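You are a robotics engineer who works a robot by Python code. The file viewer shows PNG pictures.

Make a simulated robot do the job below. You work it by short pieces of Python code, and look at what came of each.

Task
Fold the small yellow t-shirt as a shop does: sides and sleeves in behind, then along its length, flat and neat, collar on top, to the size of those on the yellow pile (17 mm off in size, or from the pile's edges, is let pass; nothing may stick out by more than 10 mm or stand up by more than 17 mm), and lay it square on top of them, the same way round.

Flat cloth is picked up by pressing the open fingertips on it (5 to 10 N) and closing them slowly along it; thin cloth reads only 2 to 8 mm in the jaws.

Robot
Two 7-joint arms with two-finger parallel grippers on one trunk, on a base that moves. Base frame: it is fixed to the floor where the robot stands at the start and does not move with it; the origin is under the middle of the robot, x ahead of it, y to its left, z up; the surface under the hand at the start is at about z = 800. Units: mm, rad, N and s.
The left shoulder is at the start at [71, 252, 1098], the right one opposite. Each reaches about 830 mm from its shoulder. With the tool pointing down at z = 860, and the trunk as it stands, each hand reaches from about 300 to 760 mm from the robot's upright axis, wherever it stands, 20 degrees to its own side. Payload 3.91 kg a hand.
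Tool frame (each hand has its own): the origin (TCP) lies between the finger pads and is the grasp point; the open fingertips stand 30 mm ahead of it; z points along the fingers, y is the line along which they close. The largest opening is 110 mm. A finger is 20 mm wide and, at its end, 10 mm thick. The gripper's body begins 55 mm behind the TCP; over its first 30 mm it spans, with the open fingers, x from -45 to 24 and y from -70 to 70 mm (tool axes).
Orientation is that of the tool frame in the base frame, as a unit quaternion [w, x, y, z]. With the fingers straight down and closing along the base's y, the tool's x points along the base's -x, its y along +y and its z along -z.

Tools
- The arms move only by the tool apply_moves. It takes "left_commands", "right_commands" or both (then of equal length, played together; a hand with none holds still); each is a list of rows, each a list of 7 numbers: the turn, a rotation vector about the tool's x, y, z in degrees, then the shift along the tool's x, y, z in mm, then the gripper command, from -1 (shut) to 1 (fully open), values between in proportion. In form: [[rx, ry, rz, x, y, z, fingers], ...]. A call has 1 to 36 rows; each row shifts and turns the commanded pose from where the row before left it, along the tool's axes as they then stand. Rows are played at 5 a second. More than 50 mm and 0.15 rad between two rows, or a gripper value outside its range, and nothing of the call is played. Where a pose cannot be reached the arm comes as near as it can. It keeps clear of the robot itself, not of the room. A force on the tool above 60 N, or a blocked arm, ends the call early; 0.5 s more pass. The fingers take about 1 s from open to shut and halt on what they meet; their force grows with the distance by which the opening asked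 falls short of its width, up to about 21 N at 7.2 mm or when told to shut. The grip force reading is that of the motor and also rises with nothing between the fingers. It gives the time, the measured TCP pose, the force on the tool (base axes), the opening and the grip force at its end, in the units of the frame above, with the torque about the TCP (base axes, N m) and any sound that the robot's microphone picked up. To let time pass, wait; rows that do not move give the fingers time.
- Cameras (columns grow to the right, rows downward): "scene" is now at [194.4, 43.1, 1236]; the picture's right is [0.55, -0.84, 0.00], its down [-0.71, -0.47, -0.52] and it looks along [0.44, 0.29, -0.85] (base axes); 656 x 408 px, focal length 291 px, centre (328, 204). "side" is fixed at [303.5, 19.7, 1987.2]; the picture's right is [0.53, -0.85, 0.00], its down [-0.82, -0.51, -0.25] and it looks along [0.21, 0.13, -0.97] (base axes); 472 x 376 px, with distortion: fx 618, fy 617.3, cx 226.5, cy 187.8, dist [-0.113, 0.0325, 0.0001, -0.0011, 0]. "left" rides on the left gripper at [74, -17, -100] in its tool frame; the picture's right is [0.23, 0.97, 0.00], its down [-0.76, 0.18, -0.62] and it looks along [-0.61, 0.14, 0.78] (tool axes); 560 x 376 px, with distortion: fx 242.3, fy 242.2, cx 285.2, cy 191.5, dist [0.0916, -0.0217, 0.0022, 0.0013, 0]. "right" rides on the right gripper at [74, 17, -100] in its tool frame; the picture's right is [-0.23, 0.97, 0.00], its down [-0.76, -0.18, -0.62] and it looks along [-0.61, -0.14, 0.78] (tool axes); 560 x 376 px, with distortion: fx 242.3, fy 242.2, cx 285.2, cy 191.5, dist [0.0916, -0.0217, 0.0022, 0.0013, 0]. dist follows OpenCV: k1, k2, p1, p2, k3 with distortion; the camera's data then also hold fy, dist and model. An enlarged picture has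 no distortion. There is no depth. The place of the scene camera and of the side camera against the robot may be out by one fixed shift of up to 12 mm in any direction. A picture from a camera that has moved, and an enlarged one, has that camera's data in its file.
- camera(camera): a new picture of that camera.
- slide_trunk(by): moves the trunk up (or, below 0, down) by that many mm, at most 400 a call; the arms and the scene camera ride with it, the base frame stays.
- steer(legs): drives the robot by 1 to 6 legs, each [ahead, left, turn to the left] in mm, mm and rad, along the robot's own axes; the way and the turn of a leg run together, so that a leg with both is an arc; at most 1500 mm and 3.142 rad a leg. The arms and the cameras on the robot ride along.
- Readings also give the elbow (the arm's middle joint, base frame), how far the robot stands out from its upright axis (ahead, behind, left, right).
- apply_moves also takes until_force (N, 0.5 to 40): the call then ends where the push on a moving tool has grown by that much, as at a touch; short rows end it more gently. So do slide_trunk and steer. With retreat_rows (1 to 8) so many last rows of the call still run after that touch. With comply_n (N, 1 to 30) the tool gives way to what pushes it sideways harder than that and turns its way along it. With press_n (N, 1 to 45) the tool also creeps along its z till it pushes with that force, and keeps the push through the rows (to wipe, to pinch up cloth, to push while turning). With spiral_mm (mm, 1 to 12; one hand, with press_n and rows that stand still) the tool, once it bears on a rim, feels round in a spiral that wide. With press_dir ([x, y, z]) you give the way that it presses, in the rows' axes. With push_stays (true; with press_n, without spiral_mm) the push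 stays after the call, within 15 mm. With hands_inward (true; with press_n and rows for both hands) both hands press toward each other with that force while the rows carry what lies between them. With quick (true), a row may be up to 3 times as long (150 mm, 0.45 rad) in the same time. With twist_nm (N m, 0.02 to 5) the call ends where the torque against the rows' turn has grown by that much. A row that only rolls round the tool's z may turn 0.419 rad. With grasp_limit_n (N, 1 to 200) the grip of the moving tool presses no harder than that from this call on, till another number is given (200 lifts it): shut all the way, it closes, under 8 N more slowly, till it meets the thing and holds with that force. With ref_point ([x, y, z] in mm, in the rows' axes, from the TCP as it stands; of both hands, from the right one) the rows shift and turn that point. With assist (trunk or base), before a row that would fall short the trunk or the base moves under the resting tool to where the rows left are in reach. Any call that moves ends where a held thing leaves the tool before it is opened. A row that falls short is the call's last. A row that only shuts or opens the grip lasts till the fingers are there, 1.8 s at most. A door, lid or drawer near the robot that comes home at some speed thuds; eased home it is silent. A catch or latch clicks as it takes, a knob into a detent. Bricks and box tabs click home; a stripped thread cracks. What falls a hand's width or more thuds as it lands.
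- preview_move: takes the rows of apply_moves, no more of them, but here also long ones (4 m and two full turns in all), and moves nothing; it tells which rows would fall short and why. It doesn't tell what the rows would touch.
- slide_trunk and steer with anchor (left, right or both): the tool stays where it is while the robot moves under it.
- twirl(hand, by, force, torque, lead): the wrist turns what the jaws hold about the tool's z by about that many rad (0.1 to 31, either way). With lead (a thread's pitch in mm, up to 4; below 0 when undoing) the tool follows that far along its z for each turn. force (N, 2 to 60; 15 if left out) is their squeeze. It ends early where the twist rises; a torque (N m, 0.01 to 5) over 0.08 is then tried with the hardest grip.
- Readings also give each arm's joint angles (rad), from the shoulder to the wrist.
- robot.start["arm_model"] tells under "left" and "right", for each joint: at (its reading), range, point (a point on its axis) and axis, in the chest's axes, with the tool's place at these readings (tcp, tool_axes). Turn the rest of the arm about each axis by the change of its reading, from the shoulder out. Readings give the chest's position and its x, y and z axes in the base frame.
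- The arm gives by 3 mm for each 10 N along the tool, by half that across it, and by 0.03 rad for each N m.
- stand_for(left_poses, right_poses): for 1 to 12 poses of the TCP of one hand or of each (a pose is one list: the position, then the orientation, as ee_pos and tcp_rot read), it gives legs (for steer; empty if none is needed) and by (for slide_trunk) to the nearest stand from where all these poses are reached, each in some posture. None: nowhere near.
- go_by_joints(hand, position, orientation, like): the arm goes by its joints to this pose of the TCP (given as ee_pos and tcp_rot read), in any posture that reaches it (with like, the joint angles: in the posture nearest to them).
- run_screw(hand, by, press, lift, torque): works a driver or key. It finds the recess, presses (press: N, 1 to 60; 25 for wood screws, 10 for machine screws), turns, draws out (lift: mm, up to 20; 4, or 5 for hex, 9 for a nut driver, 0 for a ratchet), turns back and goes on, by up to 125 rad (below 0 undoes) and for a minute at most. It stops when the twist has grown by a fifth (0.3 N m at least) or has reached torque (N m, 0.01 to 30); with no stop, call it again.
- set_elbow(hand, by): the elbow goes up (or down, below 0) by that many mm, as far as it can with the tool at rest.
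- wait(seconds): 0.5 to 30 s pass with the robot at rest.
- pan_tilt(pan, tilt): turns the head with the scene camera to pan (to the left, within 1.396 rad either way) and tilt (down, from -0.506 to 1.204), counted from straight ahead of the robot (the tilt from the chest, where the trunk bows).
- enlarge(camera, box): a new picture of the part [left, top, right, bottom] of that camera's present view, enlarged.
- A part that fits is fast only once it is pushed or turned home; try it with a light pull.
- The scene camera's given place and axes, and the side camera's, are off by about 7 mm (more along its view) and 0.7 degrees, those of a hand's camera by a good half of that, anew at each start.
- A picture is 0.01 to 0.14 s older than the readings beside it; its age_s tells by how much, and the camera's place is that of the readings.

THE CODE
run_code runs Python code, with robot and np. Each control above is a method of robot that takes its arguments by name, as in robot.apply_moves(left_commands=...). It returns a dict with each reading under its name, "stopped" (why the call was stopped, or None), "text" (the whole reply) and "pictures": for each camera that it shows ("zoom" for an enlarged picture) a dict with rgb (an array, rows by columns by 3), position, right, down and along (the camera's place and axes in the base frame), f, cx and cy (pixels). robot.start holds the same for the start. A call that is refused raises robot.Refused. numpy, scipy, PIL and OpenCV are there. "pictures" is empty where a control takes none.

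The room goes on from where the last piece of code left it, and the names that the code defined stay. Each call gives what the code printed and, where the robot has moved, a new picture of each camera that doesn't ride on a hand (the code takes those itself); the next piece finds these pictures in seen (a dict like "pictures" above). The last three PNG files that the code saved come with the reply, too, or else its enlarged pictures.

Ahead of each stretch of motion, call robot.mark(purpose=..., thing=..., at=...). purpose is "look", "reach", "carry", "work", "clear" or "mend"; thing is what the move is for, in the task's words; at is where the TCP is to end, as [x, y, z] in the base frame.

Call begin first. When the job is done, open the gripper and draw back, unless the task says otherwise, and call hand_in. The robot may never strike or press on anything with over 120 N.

Request:
begin()

```text
The code runs in /workdir/runs/start0.
t: 0.0
left_ee_pos: [493.8, 377.4, 1096.8]
left_tcp_rot: [0.005, 0.0, 1.0, -0.002]
left_ft_force: [0.0, 0.0, 0.0]
left_wrist_torque: [0.0, 0.0, 0.0]
left_width: 109.9
left_gripper_force: 0.0
left_joint angles: [-0.105, 2.201, 0.826, 1.653, 2.073, -1.604, 0.522]
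left_elbow: [213.0, 508.1, 1258.9]
right_ee_pos: [429.8, -71.8, 1077.0]
right_tcp_rot: [0.004, 0.002, 1.0, 0.001]
right_ft_force: [0.0, 0.0, 0.0]
right_wrist_torque: [0.0, 0.0, 0.0]
right_width: 109.9
right_gripper_force: 0.2
right_joint angles: [2.25, 0.405, -1.23, 1.848, -1.318, 1.908, -1.627]
right_elbow: [383.0, -357.1, 1157.1]
trunk travel left (down, up): [-362.0, 152.0]
robot x, y, heading: [-1.1, -3.6, -0.004]
stands out: [540.0, 300.0, 590.0, 430.0]
chest position: [53.8, -0.2, 1107.9]
chest axes: [[0.8667, 0.0, -0.4989], [0.0, 1.0, 0.0], [0.4989, 0.0, 0.8667]]
head pan, tilt: [0.578, 1.019]
at 0 s; pictures: scene, side
```

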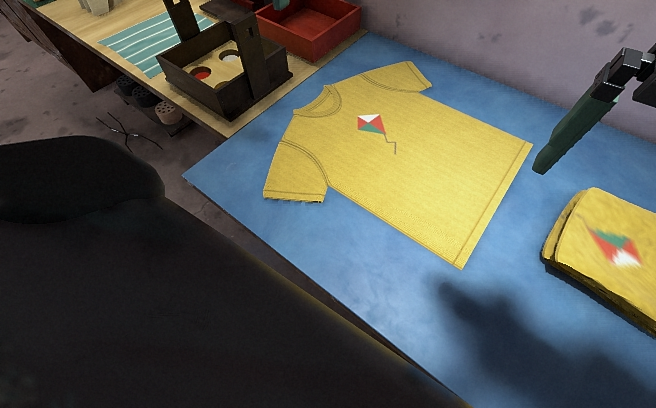

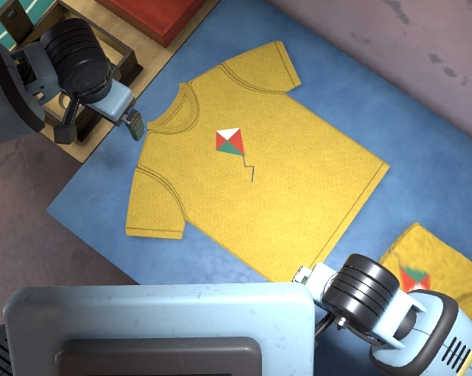

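```python
import json, pickle
from PIL import Image
print(robot.start.keys())
for k,v in robot.start.items():
    if k not in('pictures','text'): print(k, v)
for c,p in robot.start['pictures'].items():
    print(c, {k:v for k,v in p.items() if k!='rgb'})
P={}
for c in ['scene','side','left','right']:
    r=robot.camera(camera=c)
    P[c]=r['pictures'][c]
    print(c,{k:v for k,v in P[c].items() if k!='rgb'})
def save(p,name,s=2):
    im=Image.fromarray(p['rgb'] if isinstance(p,dict) else p); im=im.resize((int(im.width*s),int(im.height*s)),Image.LANCZOS); im.save(name)
save(P['left'],'l.png');save(P['right'],'r.png');save(P['scene'],'s.png')
```

```text
dict_keys(['stopped', 'text', 't', 'left_ee_pos', 'left_tcp_rot', 'left_ft_force', 'left_wrist_torque', 'left_width', 'left_gripper_force', 'left_joint angles', 'left_elbow', 'right_ee_pos', 'right_tcp_rot', 'right_ft_force', 'right_wrist_torque', 'right_width', 'right_gripper_force', 'right_joint angles', 'right_elbow', 'trunk travel left (down, up)', 'robot x, y, heading', 'stands out', 'chest position', 'chest axes', 'head pan, tilt', 'pictures', 'arm_model'])
stopped None
t 0.0
left_ee_pos [493.8, 377.4, 1096.8]
left_tcp_rot [0.005, 0.0, 1.0, -0.002]
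left_ft_force [0.0, 0.0, 0.0]
left_wrist_torque [0.0, 0.0, 0.0]
left_width 109.9
left_gripper_force 0.0
left_joint angles [-0.105, 2.201, 0.826, 1.653, 2.073, -1.604, 0.522]
left_elbow [213.0, 508.1, 1258.9]
right_ee_pos [429.8, -71.8, 1077.0]
right_tcp_rot [0.004, 0.002, 1.0, 0.001]
right_ft_force [0.0, 0.0, 0.0]
right_wrist_torque [0.0, 0.0, 0.0]
right_width 109.9
right_gripper_force 0.2
right_joint angles [2.25, 0.405, -1.23, 1.848, -1.318, 1.908, -1.627]
right_elbow [383.0, -357.1, 1157.1]
trunk travel left (down, up) [-362.0, 152.0]
robot x, y, heading [-1.1, -3.6, -0.004]
stands out [540.0, 300.0, 590.0, 430.0]
chest position [53.8, -0.2, 1107.9]
chest axes [[0.8667, 0.0, -0.4989], [0.0, 1.0, 0.0], [0.4989, 0.0, 0.8667]]
head pan, tilt [0.578, 1.019]
arm_model {'left': {'at': [-0.10455, 2.20086, 0.82554, 1.653, 2.07293, -1.60431, 0.52116], 'range': [[-1.15192, 2.96706], [-0.40143, 2.56563], [-2.56563, 2.56563], [0.03491, 2.51327], [-2.86234, 2.86234], [-2.00713, 2.00713], [-3.00197, 3.00197]], 'point': [[20.0, 182.0, 0.0], [20.0, 252.0, 0.0], [26.1, 332.7, 58.5], [62.6, 507.9, 210.6], [137.9, 482.1, 275.6], [290.1, 378.0, 373.7], [318.0, 377.9, 326.3]], 'axis': [[0.0, -1.0, 0.0], [0.9945, 0.0, -0.1044], [-0.0615, -0.808, -0.586], [0.6737, 0.3996, -0.6217], [-0.7289, 0.4979, -0.4698], [-0.431, -0.867, -0.2502], [-0.5072, 0.0035, 0.8618]], 'slides': [False, False, False, False, False, False, False], 'tcp': [386.5, 377.4, 210.0], 'tool_axes': [[-0.8618, 0.0004, -0.5072], [0.0021, 1.0, -0.0028], [0.5072, -0.0035, -0.8618]]}, 'right': {'at': [2.25008, 0.40492, -1.23063, 1.84865, -1.31807, 1.90817, -1.62717], 'range': [[-1.15192, 2.96706], [-0.40143, 2.56563], [-2.56563, 2.56563], [0.03491, 2.51327], [-2.86234, 2.86234], [-2.00713, 2.00713], [-3.00197, 3.00197]], 'point':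 [[20.0, -182.0, 0.0], [20.0, -252.0, 0.0], [91.4, -291.3, 57.7], [260.4, -357.1, 207.0], [269.9, -268.8, 258.7], [244.8, -72.2, 324.6], [272.7, -72.1, 277.2]], 'axis': [[0.0, -1.0, 0.0], [0.6282, 0.0, -0.778], [0.7151, -0.3939, 0.5774], [-0.6945, -0.3066, 0.6509], [-0.1199, 0.9413, 0.3155], [-0.8605, 0.06, -0.5058], [0.5068, 0.0018, -0.862]], 'slides': [False, False, False, False, False, False, False], 'tcp': [341.1, -71.8, 160.8], 'tool_axes': [[-0.862, 0.0036, -0.5068], [0.0021, 1.0, 0.0034], [0.5068, 0.0018, -0.862]]}}
scene {'position': array([ 194.4,   43.1, 1236. ]), 'right': array([ 0.5461, -0.8377,  0.    ]), 'down': array([-0.7135, -0.4651, -0.524 ]), 'along': array([ 0.4389,  0.2861, -0.8517]), 'f': 290.7, 'cx': 328.0, 'cy': 204.0, 'age_s': 0.016}
right {'position': array([ 355. ,  -55.5, 1176.9]), 'right': array([0.2296, 0.9732, 0.0055]), 'down': array([ 0.7555, -0.1818,  0.6294]), 'along': array([ 0.6135, -0.1404, -0.7771]), 'f': 242.3, 'cx': 285.2, 'cy': 191.5, 'fy': 242.2, 'dist': array([ 0.0916, -0.0217,  0.0022,  0.0013,  0.    ]), 'model': 'radial', 'age_s': 0.016}
left {'position': array([ 419.6,  360.9, 1196.5]), 'right': array([-0.2276,  0.9737, -0.0041]), 'down': array([0.7557, 0.1793, 0.6299]), 'along': array([ 0.6141,  0.1403, -0.7766]), 'f': 242.3, 'cx': 285.2, 'cy': 191.5, 'fy': 242.2, 'dist': array([ 0.0916, -0.0217,  0.0022,  0.0013,  0.    ]), 'model': 'radial', 'age_s': 0.02}
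side {'position': array([ 303.5,   19.7, 1987.2]), 'right': array([ 0.5289, -0.8487,  0.    ]), 'down': array([-0.8227, -0.5127, -0.2455]), 'along': array([ 0.2084,  0.1298, -0.9694]), 'f': 618.0, 'cx': 226.5, 'cy': 187.8, 'fy': 617.3, 'dist': array([-1.13e-01,  3.25e-02,  1.00e-04, -1.10e-03,  0.00e+00]), 'model': 'radial', 'age_s': 0.027}
scene {'position': array([ 194.4,   43.1, 1236. ]), 'right': array([ 0.5461, -0.8377,  0.    ]), 'down': array([-0.7135, -0.4651, -0.524 ]), 'along': array([ 0.4389,  0.2861, -0.8517]), 'f': 290.7, 'cx': 328.0, 'cy': 204.0, 'age_s': 0.016}
side {'position': array([ 303.5,   19.7, 1987.2]), 'right': array([ 0.5289, -0.8487,  0.    ]), 'down': array([-0.8227, -0.5127, -0.2455]), 'along': array([ 0.2084,  0.1298, -0.9694]), 'f': 618.0, 'cx': 226.5, 'cy': 187.8, 'fy': 617.3, 'dist': array([-1.13e-01,  3.25e-02,  1.00e-04, -1.10e-03,  0.00e+00]), 'model': 'radial', 'age_s': 0.027}
left {'position': array([ 419.6,  360.9, 1196.5]), 'right': array([-0.2276,  0.9737, -0.0041]), 'down': array([0.7557, 0.1793, 0.6299]), 'along': array([ 0.6141,  0.1403, -0.7766]), 'f': 242.3, 'cx': 285.2, 'cy': 191.5, 'fy': 242.2, 'dist': array([ 0.0916, -0.0217,  0.0022,  0.0013,  0.    ]), 'model': 'radial', 'age_s': 0.02}
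right {'position': array([ 355. ,  -55.5, 1176.9]), 'right': array([0.2296, 0.9732, 0.0055]), 'down': array([ 0.7555, -0.1818,  0.6294]), 'along': array([ 0.6135, -0.1404, -0.7771]), 'f': 242.3, 'cx': 285.2, 'cy': 191.5, 'fy': 242.2, 'dist': array([ 0.0916, -0.0217,  0.0022,  0.0013,  0.    ]), 'model': 'radial', 'age_s': 0.016}
at 0 s; pictures: l.png, r.png, s.png
```

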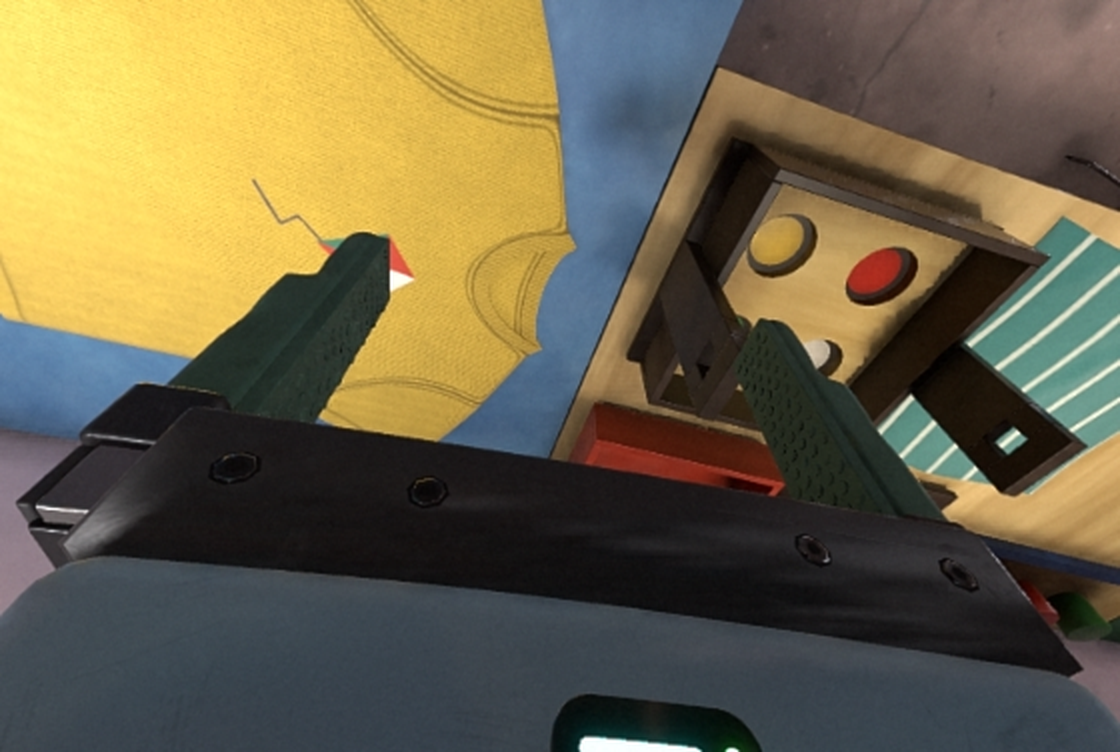

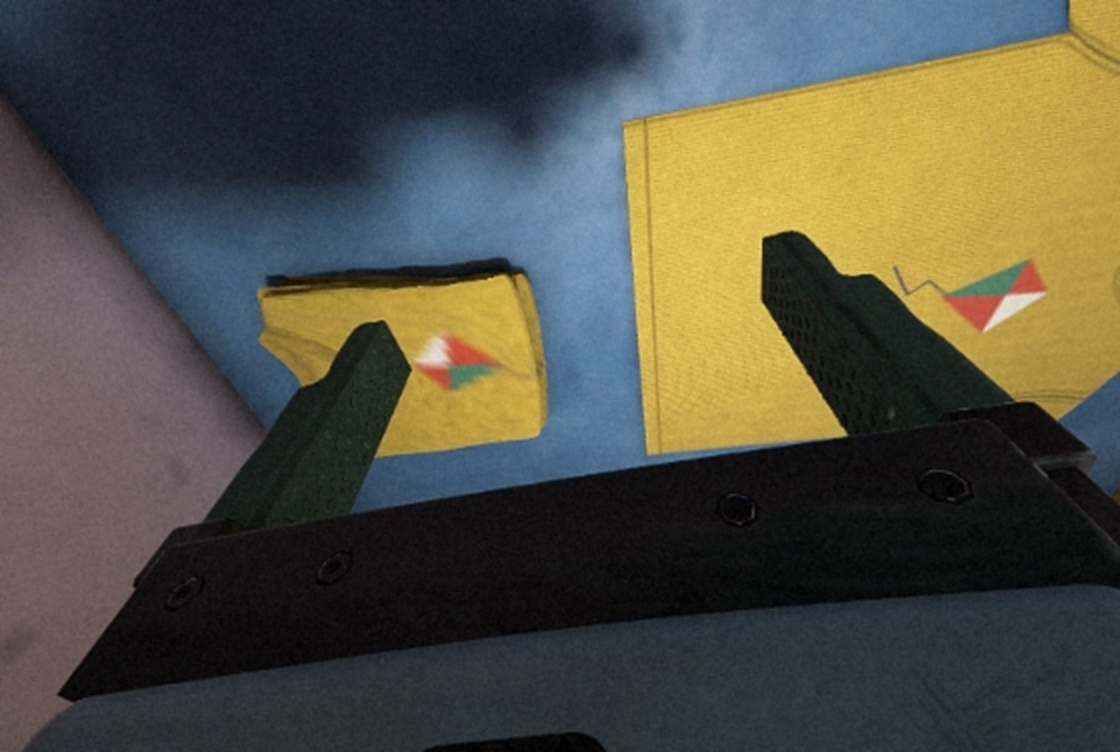

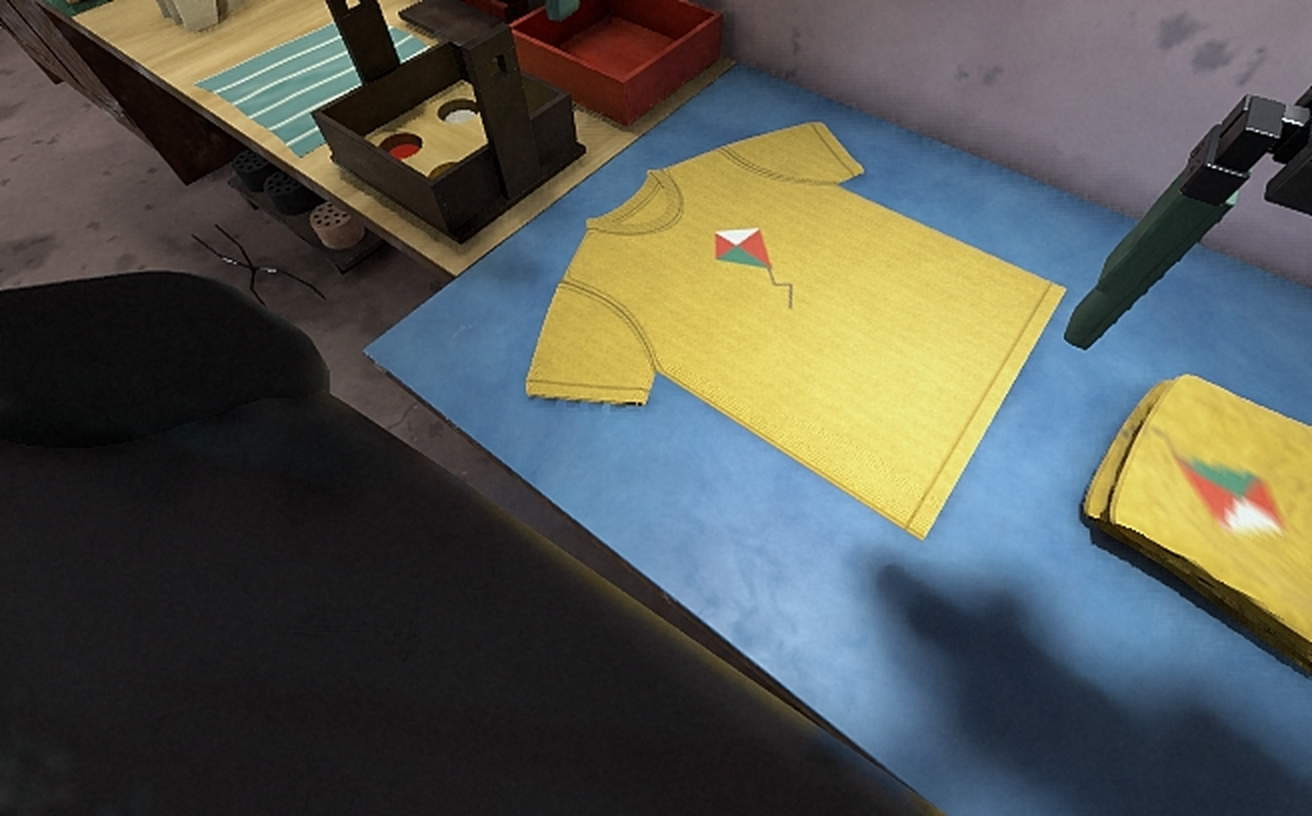

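```python
import cv2
from PIL import ImageDraw
from scipy.spatial.transform import Rotation as R
def proj(p,X):
    X=np.asarray(X,float); d=X-p['position']
    z=d@p['along']; x=(d@p['right'])/z; y=(d@p['down'])/z
    if 'dist' in p and p['dist'] is not None:
        k1,k2,p1,p2,k3=p['dist']; r2=x*x+y*y
        rad=1+k1*r2+k2*r2*r2+k3*r2**3
        bad=r2>3.0
        x,y=x*rad+2*p1*x*y+p2*(r2+2*x*x), y*rad+p1*(r2+2*y*y)+2*p2*x*y
        x=np.where(bad,1e4,x)
    u=p['cx']+p['f']*x; v=p['cy']+p.get('fy',p['f'])*y
    u=np.where(z>1,u,-1e4)
    return np.stack([u,v],-1)
def ray(p,u,v):
    x=(u-p['cx'])/p['f']; y=(v-p['cy'])/p.get('fy',p['f'])
    if 'dist' in p and p['dist'] is not None:
        K=np.array([[p['f'],0,p['cx']],[0,p.get('fy',p['f']),p['cy']],[0,0,1]])
        q=cv2.undistortPointsIter(np.array([[[u,v]]],float),K,np.array(p['dist']),None,None,(3,50,1e-9))[0,0]; x,y=q
    d=p['along']+x*p['right']+y*p['down']; return d/np.linalg.norm(d)
def hit(p,u,v,z=800):
    d=ray(p,u,v); t=(z-p['position'][2])/d[2]; return p['position']+t*d
def tri(obs):
    A=np.zeros((3,3));b=np.zeros(3)
    for p,u,v in obs:
        d=ray(p,u,v);M=np.eye(3)-np.outer(d,d);A+=M;b+=M@p['position']
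    X=np.linalg.solve(A,b)
    return X,[float(np.linalg.norm(np.cross(X-p['position'],ray(p,u,v)))) for p,u,v in obs]
def ortho(p,z=800,xr=(200,820),yr=(-450,450),s=1.4,grid=50,name=None,pts=None):
    # image: up=+x, left=+y
    H=int((xr[1]-xr[0])*s);W=int((yr[1]-yr[0])*s)
    xs=xr[1]-(np.arange(H)+.5)/s; ys=yr[1]-(np.arange(W)+.5)/s
    X=np.stack([*np.meshgrid(xs,ys,indexing='ij'),np.full((H,W),z)],-1)
    uv=proj(p,X).astype(np.float32)
    im=cv2.remap(np.ascontiguousarray(p['rgb']),uv[...,0],uv[...,1],cv2.INTER_CUBIC)
    if name:
        I=Image.fromarray(im);D=ImageDraw.Draw(I,'RGBA')
        if grid:
            for x in range(int(np.ceil(xr[0]/grid))*grid,int(xr[1]),grid):
                r=(xr[1]-x)*s;D.line([(0,r),(W,r)],fill=(255,255,255,70));D.text((2,r),str(x),fill=(255,255,255,255))
            for y in range(int(np.ceil(yr[0]/grid))*grid,int(yr[1]),grid):
                c=(yr[1]-y)*s;D.line([(c,0),(c,H)],fill=(255,255,255,70));D.text((c+2,2),str(y),fill=(255,255,255,255))
        if pts is not None:
            for q in pts:
                r=(xr[1]-q[0])*s;c=(yr[1]-q[1])*s;D.ellipse([c-3,r-3,c+3,r+3],outline=(255,0,0,255))
        I.save(name)
    return im
ortho(P['scene'],name='o1.png');ortho(P['side'],name='o2.png');ortho(P['right'],name='o3.png')
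```

```text
at 0 s; pictures: o1.png, o2.png, o3.png
```

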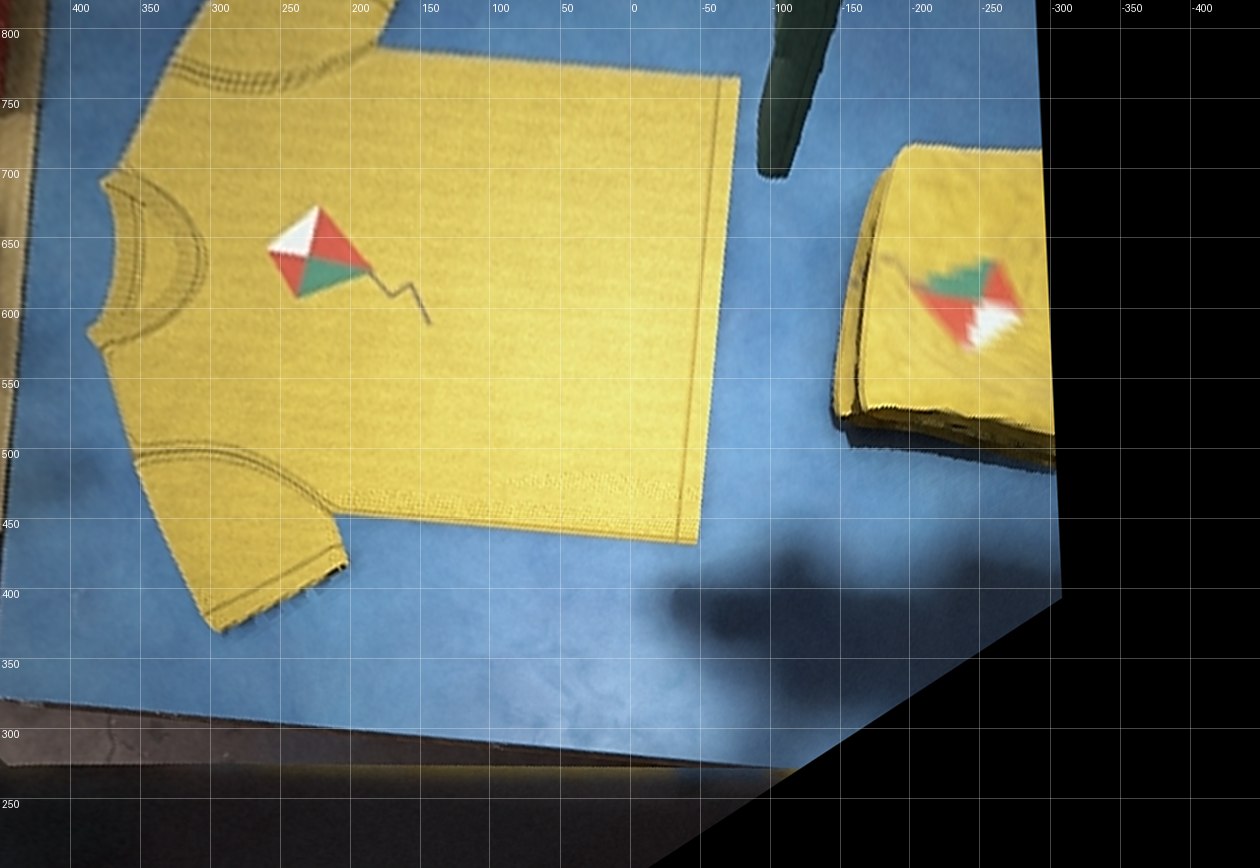

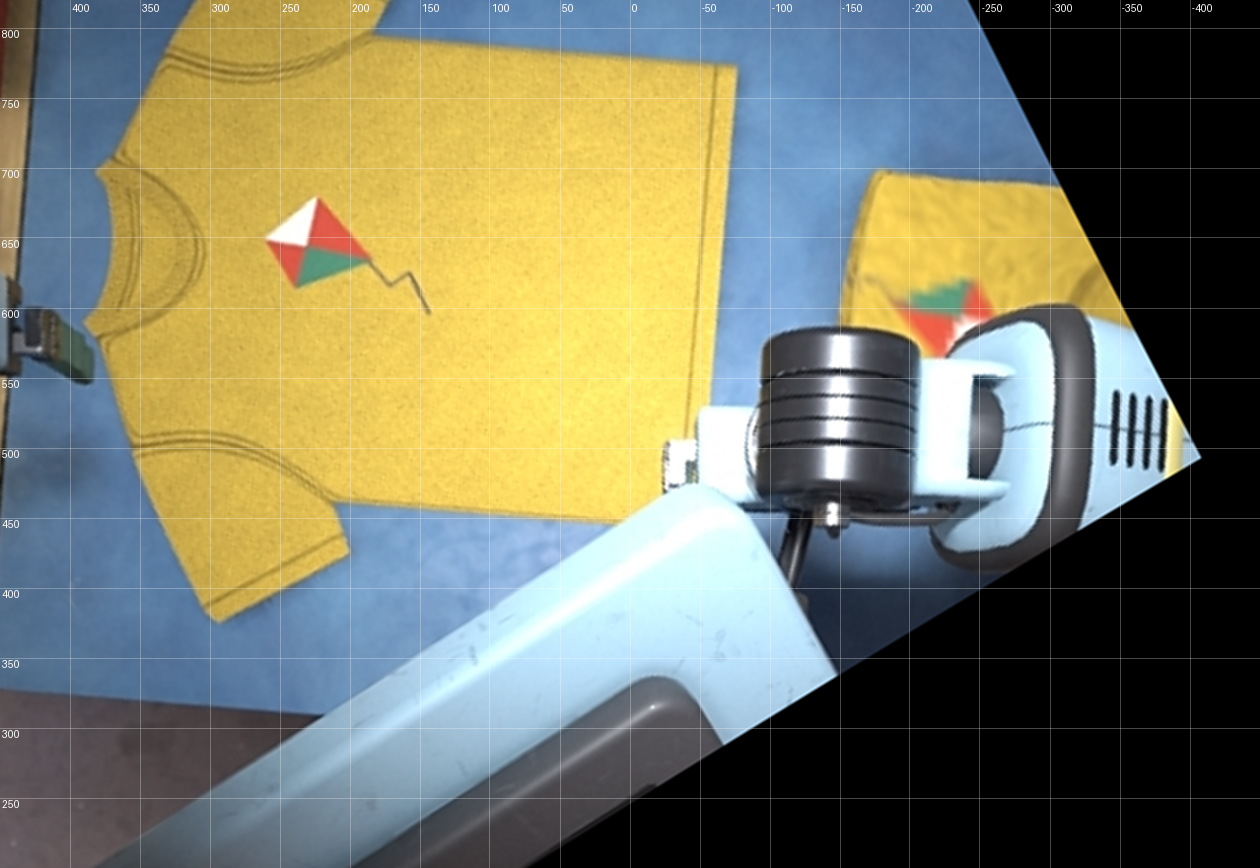

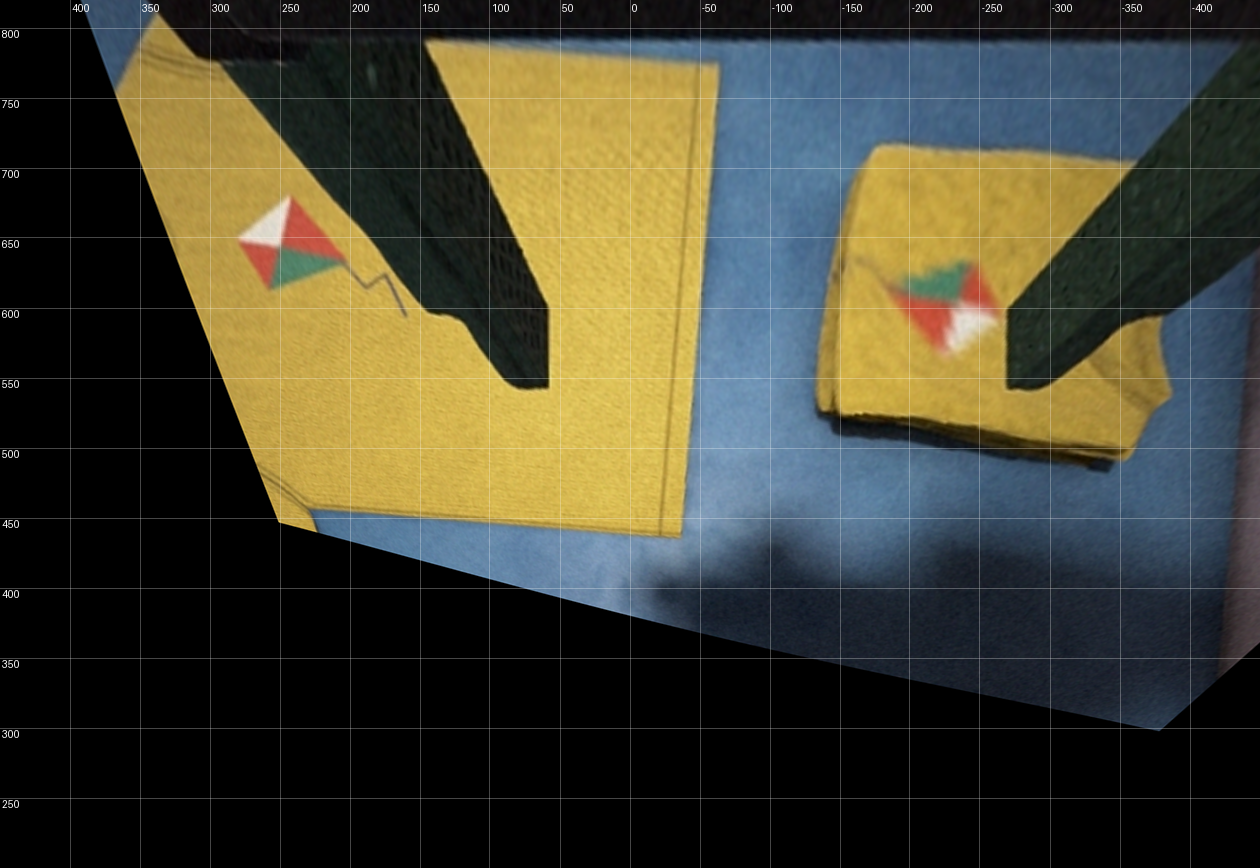

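```python
ortho(P['side'],xr=(250,1000),yr=(-480,520),s=1.25,name='o2.png')
z1=robot.enlarge(camera='scene',box=[520,170,656,350])['pictures']['zoom']
z2=robot.enlarge(camera='right',box=[110,110,290,245])['pictures']['zoom']
print(z1['rgb'].shape,z2['rgb'].shape,{k:v for k,v in z1.items() if k!='rgb'})
save(z1,'z1.png',1.5);save(z2,'z2.png',1.5)
```

```text
(408, 656, 3) (375, 560, 3) {'position': array([ 194.4,   43.1, 1236. ]), 'right': array([ 0.5461, -0.8377,  0.    ]), 'down': array([-0.7135, -0.4651, -0.524 ]), 'along': array([ 0.4389,  0.2861, -0.8517]), 'f': 658.9, 'cx': -87.5, 'cy': 77.1, 'age_s': 0.016}
at 0 s; pictures: o2.png, z1.png, z2.png
```

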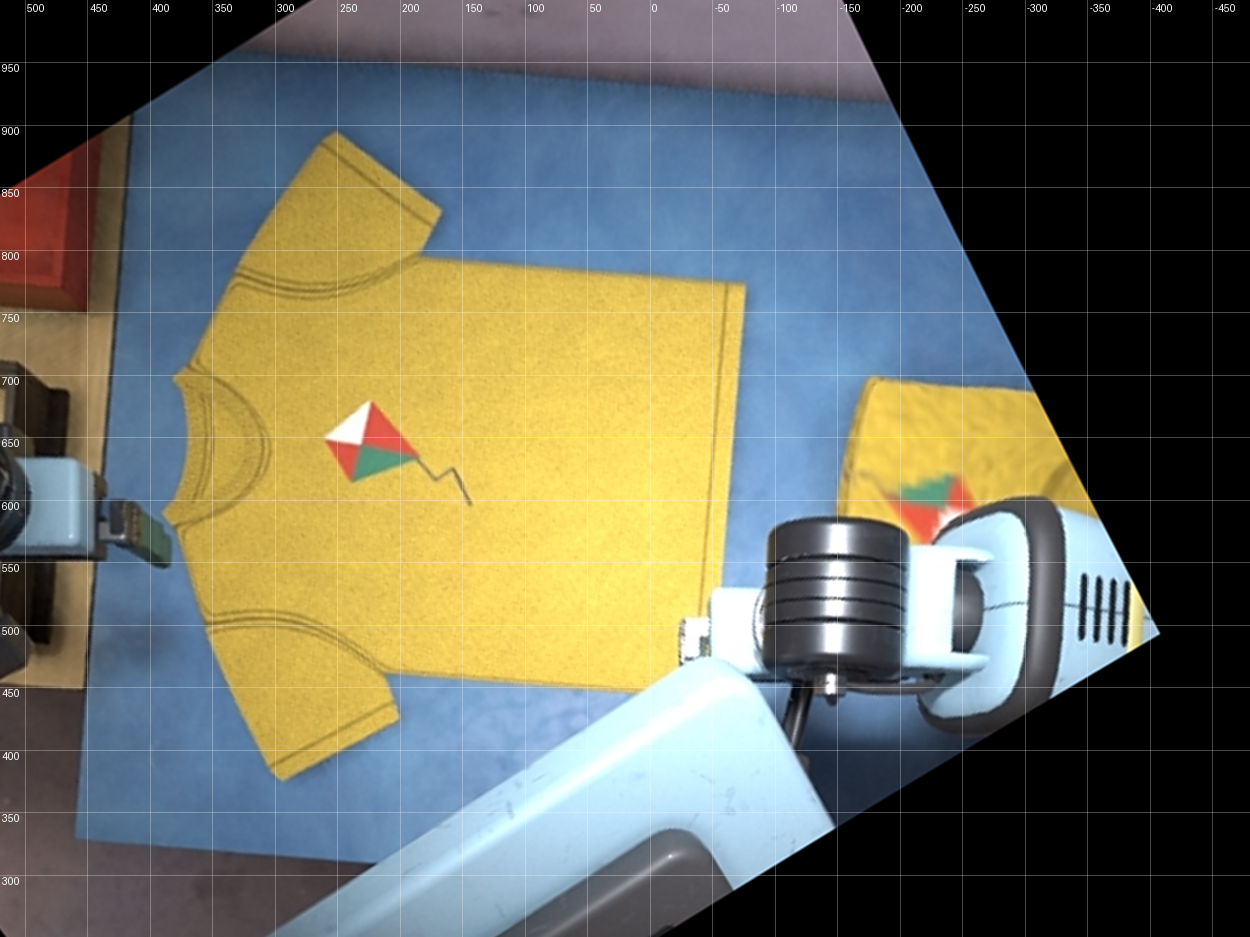

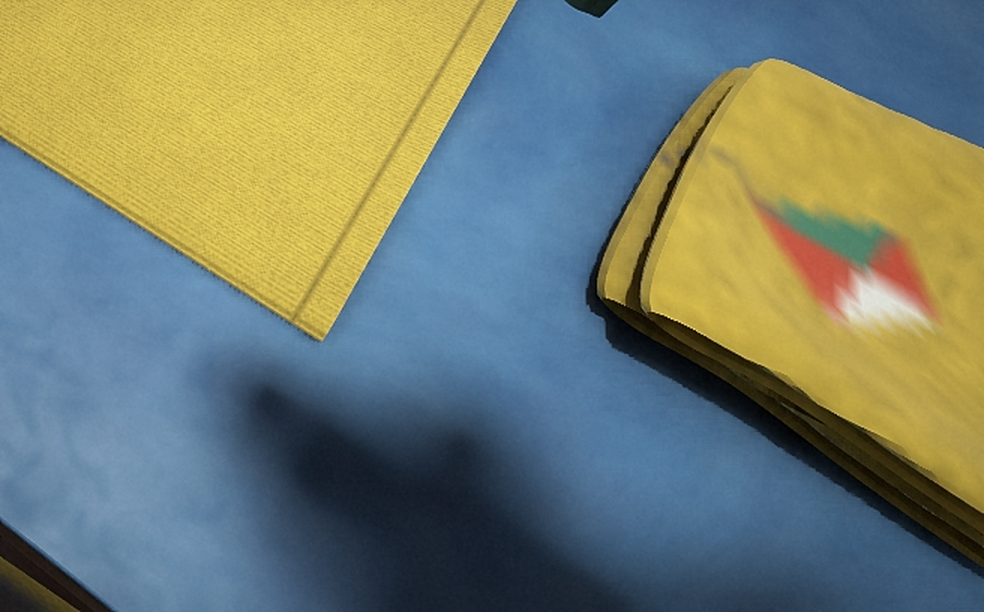

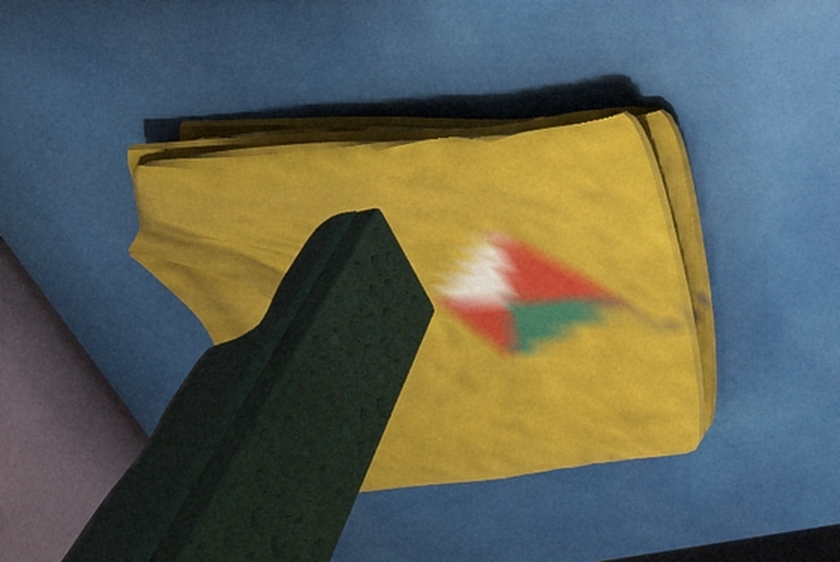

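```python
z1=robot.enlarge(camera='scene',box=[245,160,355,228])['pictures']['zoom']
z2=robot.enlarge(camera='left',box=[205,95,305,195])['pictures']['zoom']
z3=robot.enlarge(camera='right',box=[290,40,380,100])['pictures']['zoom']
save(z1,'z1.png',1.5);save(z2,'z2.png',1.5);save(z3,'z3.png',1.5)
```

```text
at 0 s; pictures: z1.png, z2.png, z3.png
```

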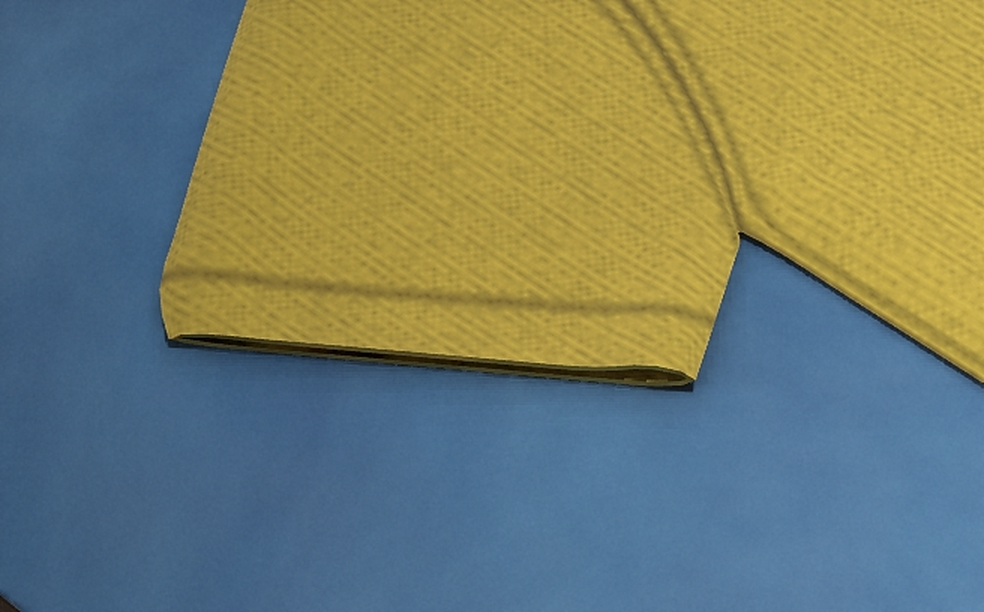

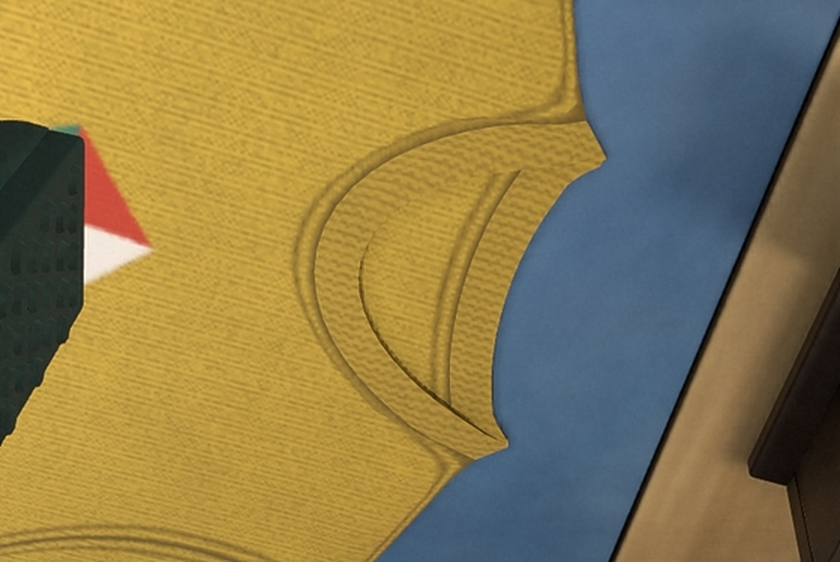

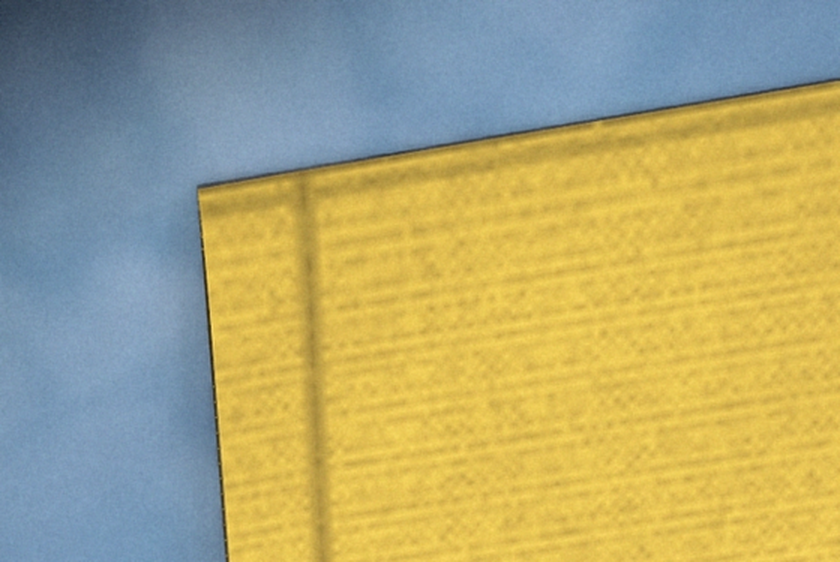

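```python
import time
def tiles(cam,xr,yr,z=802,zoom=3,p=None):
    if p is None: p=robot.camera(camera=cam)['pictures'][cam]
    H,W=p['rgb'].shape[:2]
    g=np.stack([*np.meshgrid(np.linspace(*xr,40),np.linspace(*yr,40),indexing='ij'),np.full((40,40),z)],-1).reshape(-1,3)
    uv=proj(p,g); uv=uv[(uv[:,0]>=0)&(uv[:,0]<W)&(uv[:,1]>=0)&(uv[:,1]<H)]
    tw,th=W/zoom,H/zoom; out=[]
    u0,v0=np.maximum(uv.min(0)-4,0);u1,v1=np.minimum(uv.max(0)+4,[W,H])
    nu=max(1,int(np.ceil((u1-u0)/(tw*.85))));nv=max(1,int(np.ceil((v1-v0)/(th*.85))))
    for i in range(nu):
        for j in range(nv):
            cu=u0+(i+.5)*(u1-u0)/nu;cv=v0+(j+.5)*(v1-v0)/nv
            l=min(max(cu-tw/2,0),W-tw);t=min(max(cv-th/2,0),H-th)
            if not((uv[:,0]>l)&(uv[:,0]<l+tw)&(uv[:,1]>t)&(uv[:,1]<t+th)).any(): continue
            out.append(robot.enlarge(camera=cam,box=[int(l),int(t),int(l+tw),int(t+th)])['pictures']['zoom'])
    return out
def hortho(T,z=802,xr=(200,820),yr=(-450,450),s=1.4,grid=50,name=None,pts=None,lines=None):
    H=int((xr[1]-xr[0])*s);W=int((yr[1]-yr[0])*s)
    xs=xr[1]-(np.arange(H)+.5)/s; ys=yr[1]-(np.arange(W)+.5)/s
    X=np.stack([*np.meshgrid(xs,ys,indexing='ij'),np.full((H,W),z)],-1)
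    acc=np.zeros((H,W,3));ws=np.zeros((H,W))
    for p in T:
        uv=proj(p,X).astype(np.float32);h,w=p['rgb'].shape[:2]
        wt=np.clip(np.minimum(np.minimum(uv[...,0],w-1-uv[...,0]),np.minimum(uv[...,1],h-1-uv[...,1])),0,30)
        im=cv2.remap(np.ascontiguousarray(p['rgb']),uv[...,0],uv[...,1],cv2.INTER_LINEAR)
        acc+=im*wt[...,None];ws+=wt
    im=(acc/np.maximum(ws,1e-6)[...,None]).astype(np.uint8)
    if name:
        I=Image.fromarray(im);D=ImageDraw.Draw(I,'RGBA')
        f=lambda q:((yr[1]-q[1])*s,(xr[1]-q[0])*s)
        if grid:
            for x in range(int(np.ceil(xr[0]/grid))*grid,int(xr[1]),grid):
                r=(xr[1]-x)*s;D.line([(0,r),(W,r)],fill=(255,255,255,60));D.text((2,r),str(x),fill=(255,255,255,255))
            for y in range(int(np.ceil(yr[0]/grid))*grid,int(yr[1]),grid):
                c=(yr[1]-y)*s;D.line([(c,0),(c,H)],fill=(255,255,255,60));D.text((c+2,2),str(y),fill=(255,255,255,255))
        for q in (pts if pts is not None else []):
            c,r=f(q);D.ellipse([c-3,r-3,c+3,r+3],outline=(255,0,0,255))
        for L in (lines or []): D.line([f(q) for q in L],fill=(255,0,0,200))
        I.save(name)
    return im
t0=time.time()
T0={c:tiles(c,(300,950),(-420,450),p=P[c]) for c in P}
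print({c:len(T0[c]) for c in T0},time.time()-t0)
pickle.dump((P,T0),open('T0.pkl','wb'))
for c in ['scene','left','right']:
    hortho(T0[c],xr=(330,930),yr=(-420,430),s=1.6,name=f'o_{c}.png')
```

```text
{'scene': 12, 'side': 16, 'left': 9, 'right': 12} 25.533120155334473
at 0 s; pictures: o_scene.png, o_left.png, o_right.png
```

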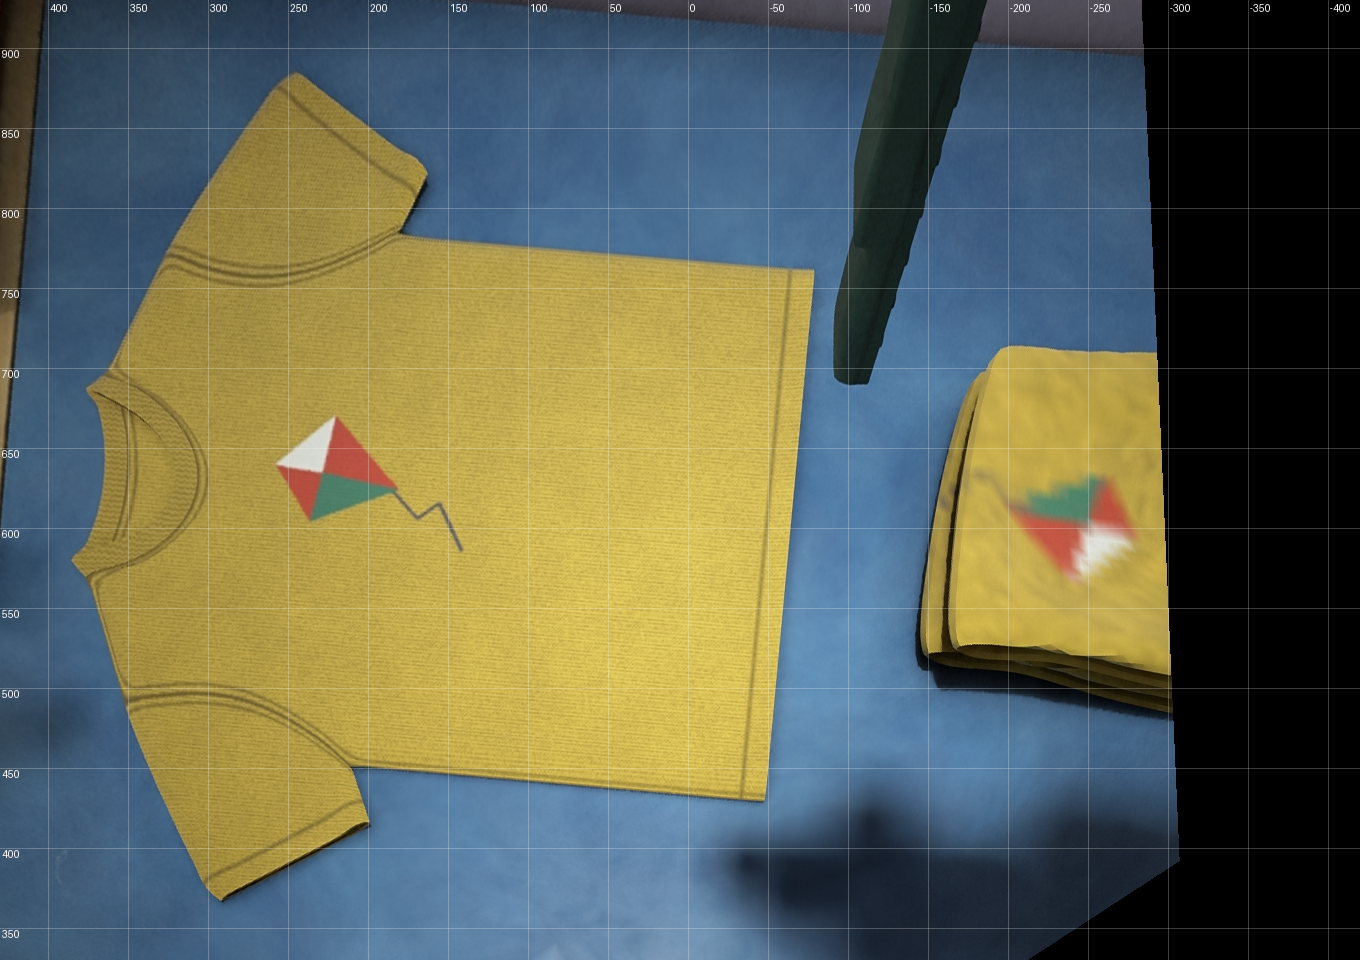

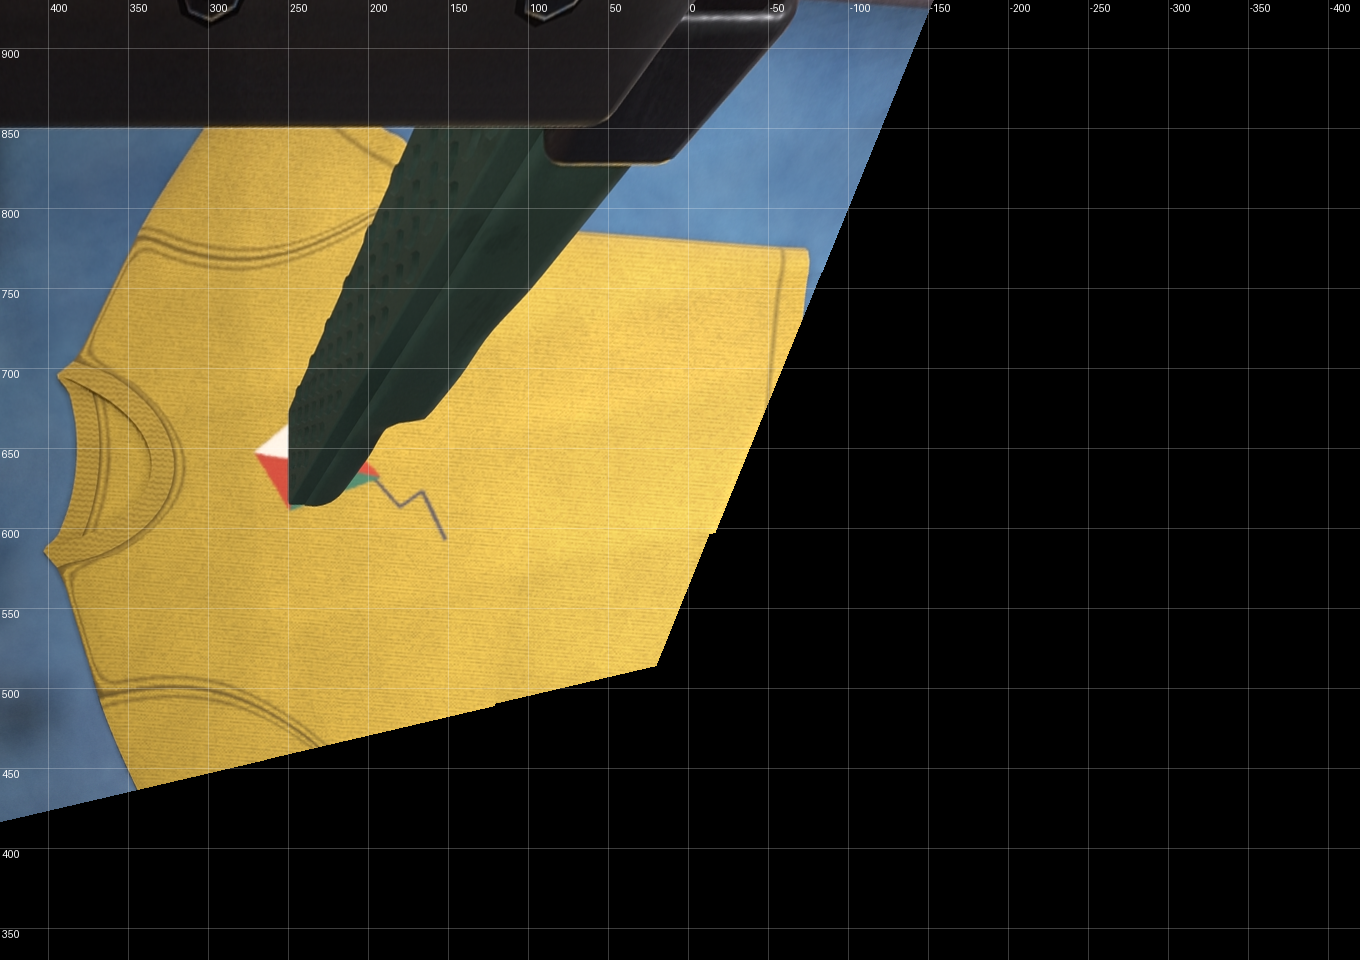

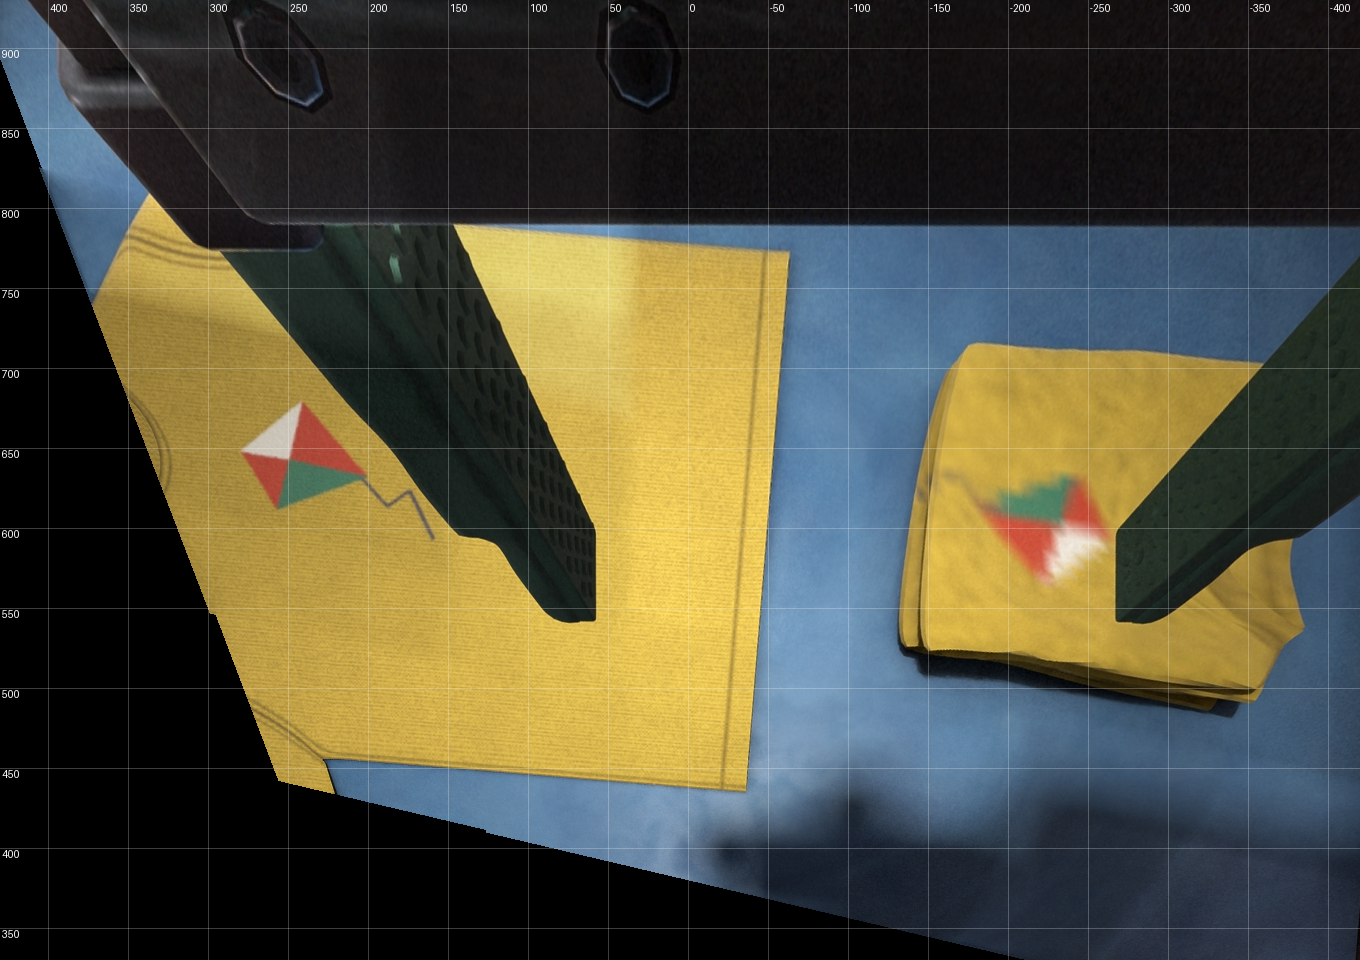

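```python
hortho(T0['side'],xr=(330,930),yr=(-420,430),s=1.6,name='o_side.png');
```

```text
at 0 s; pictures: o_side.png
```

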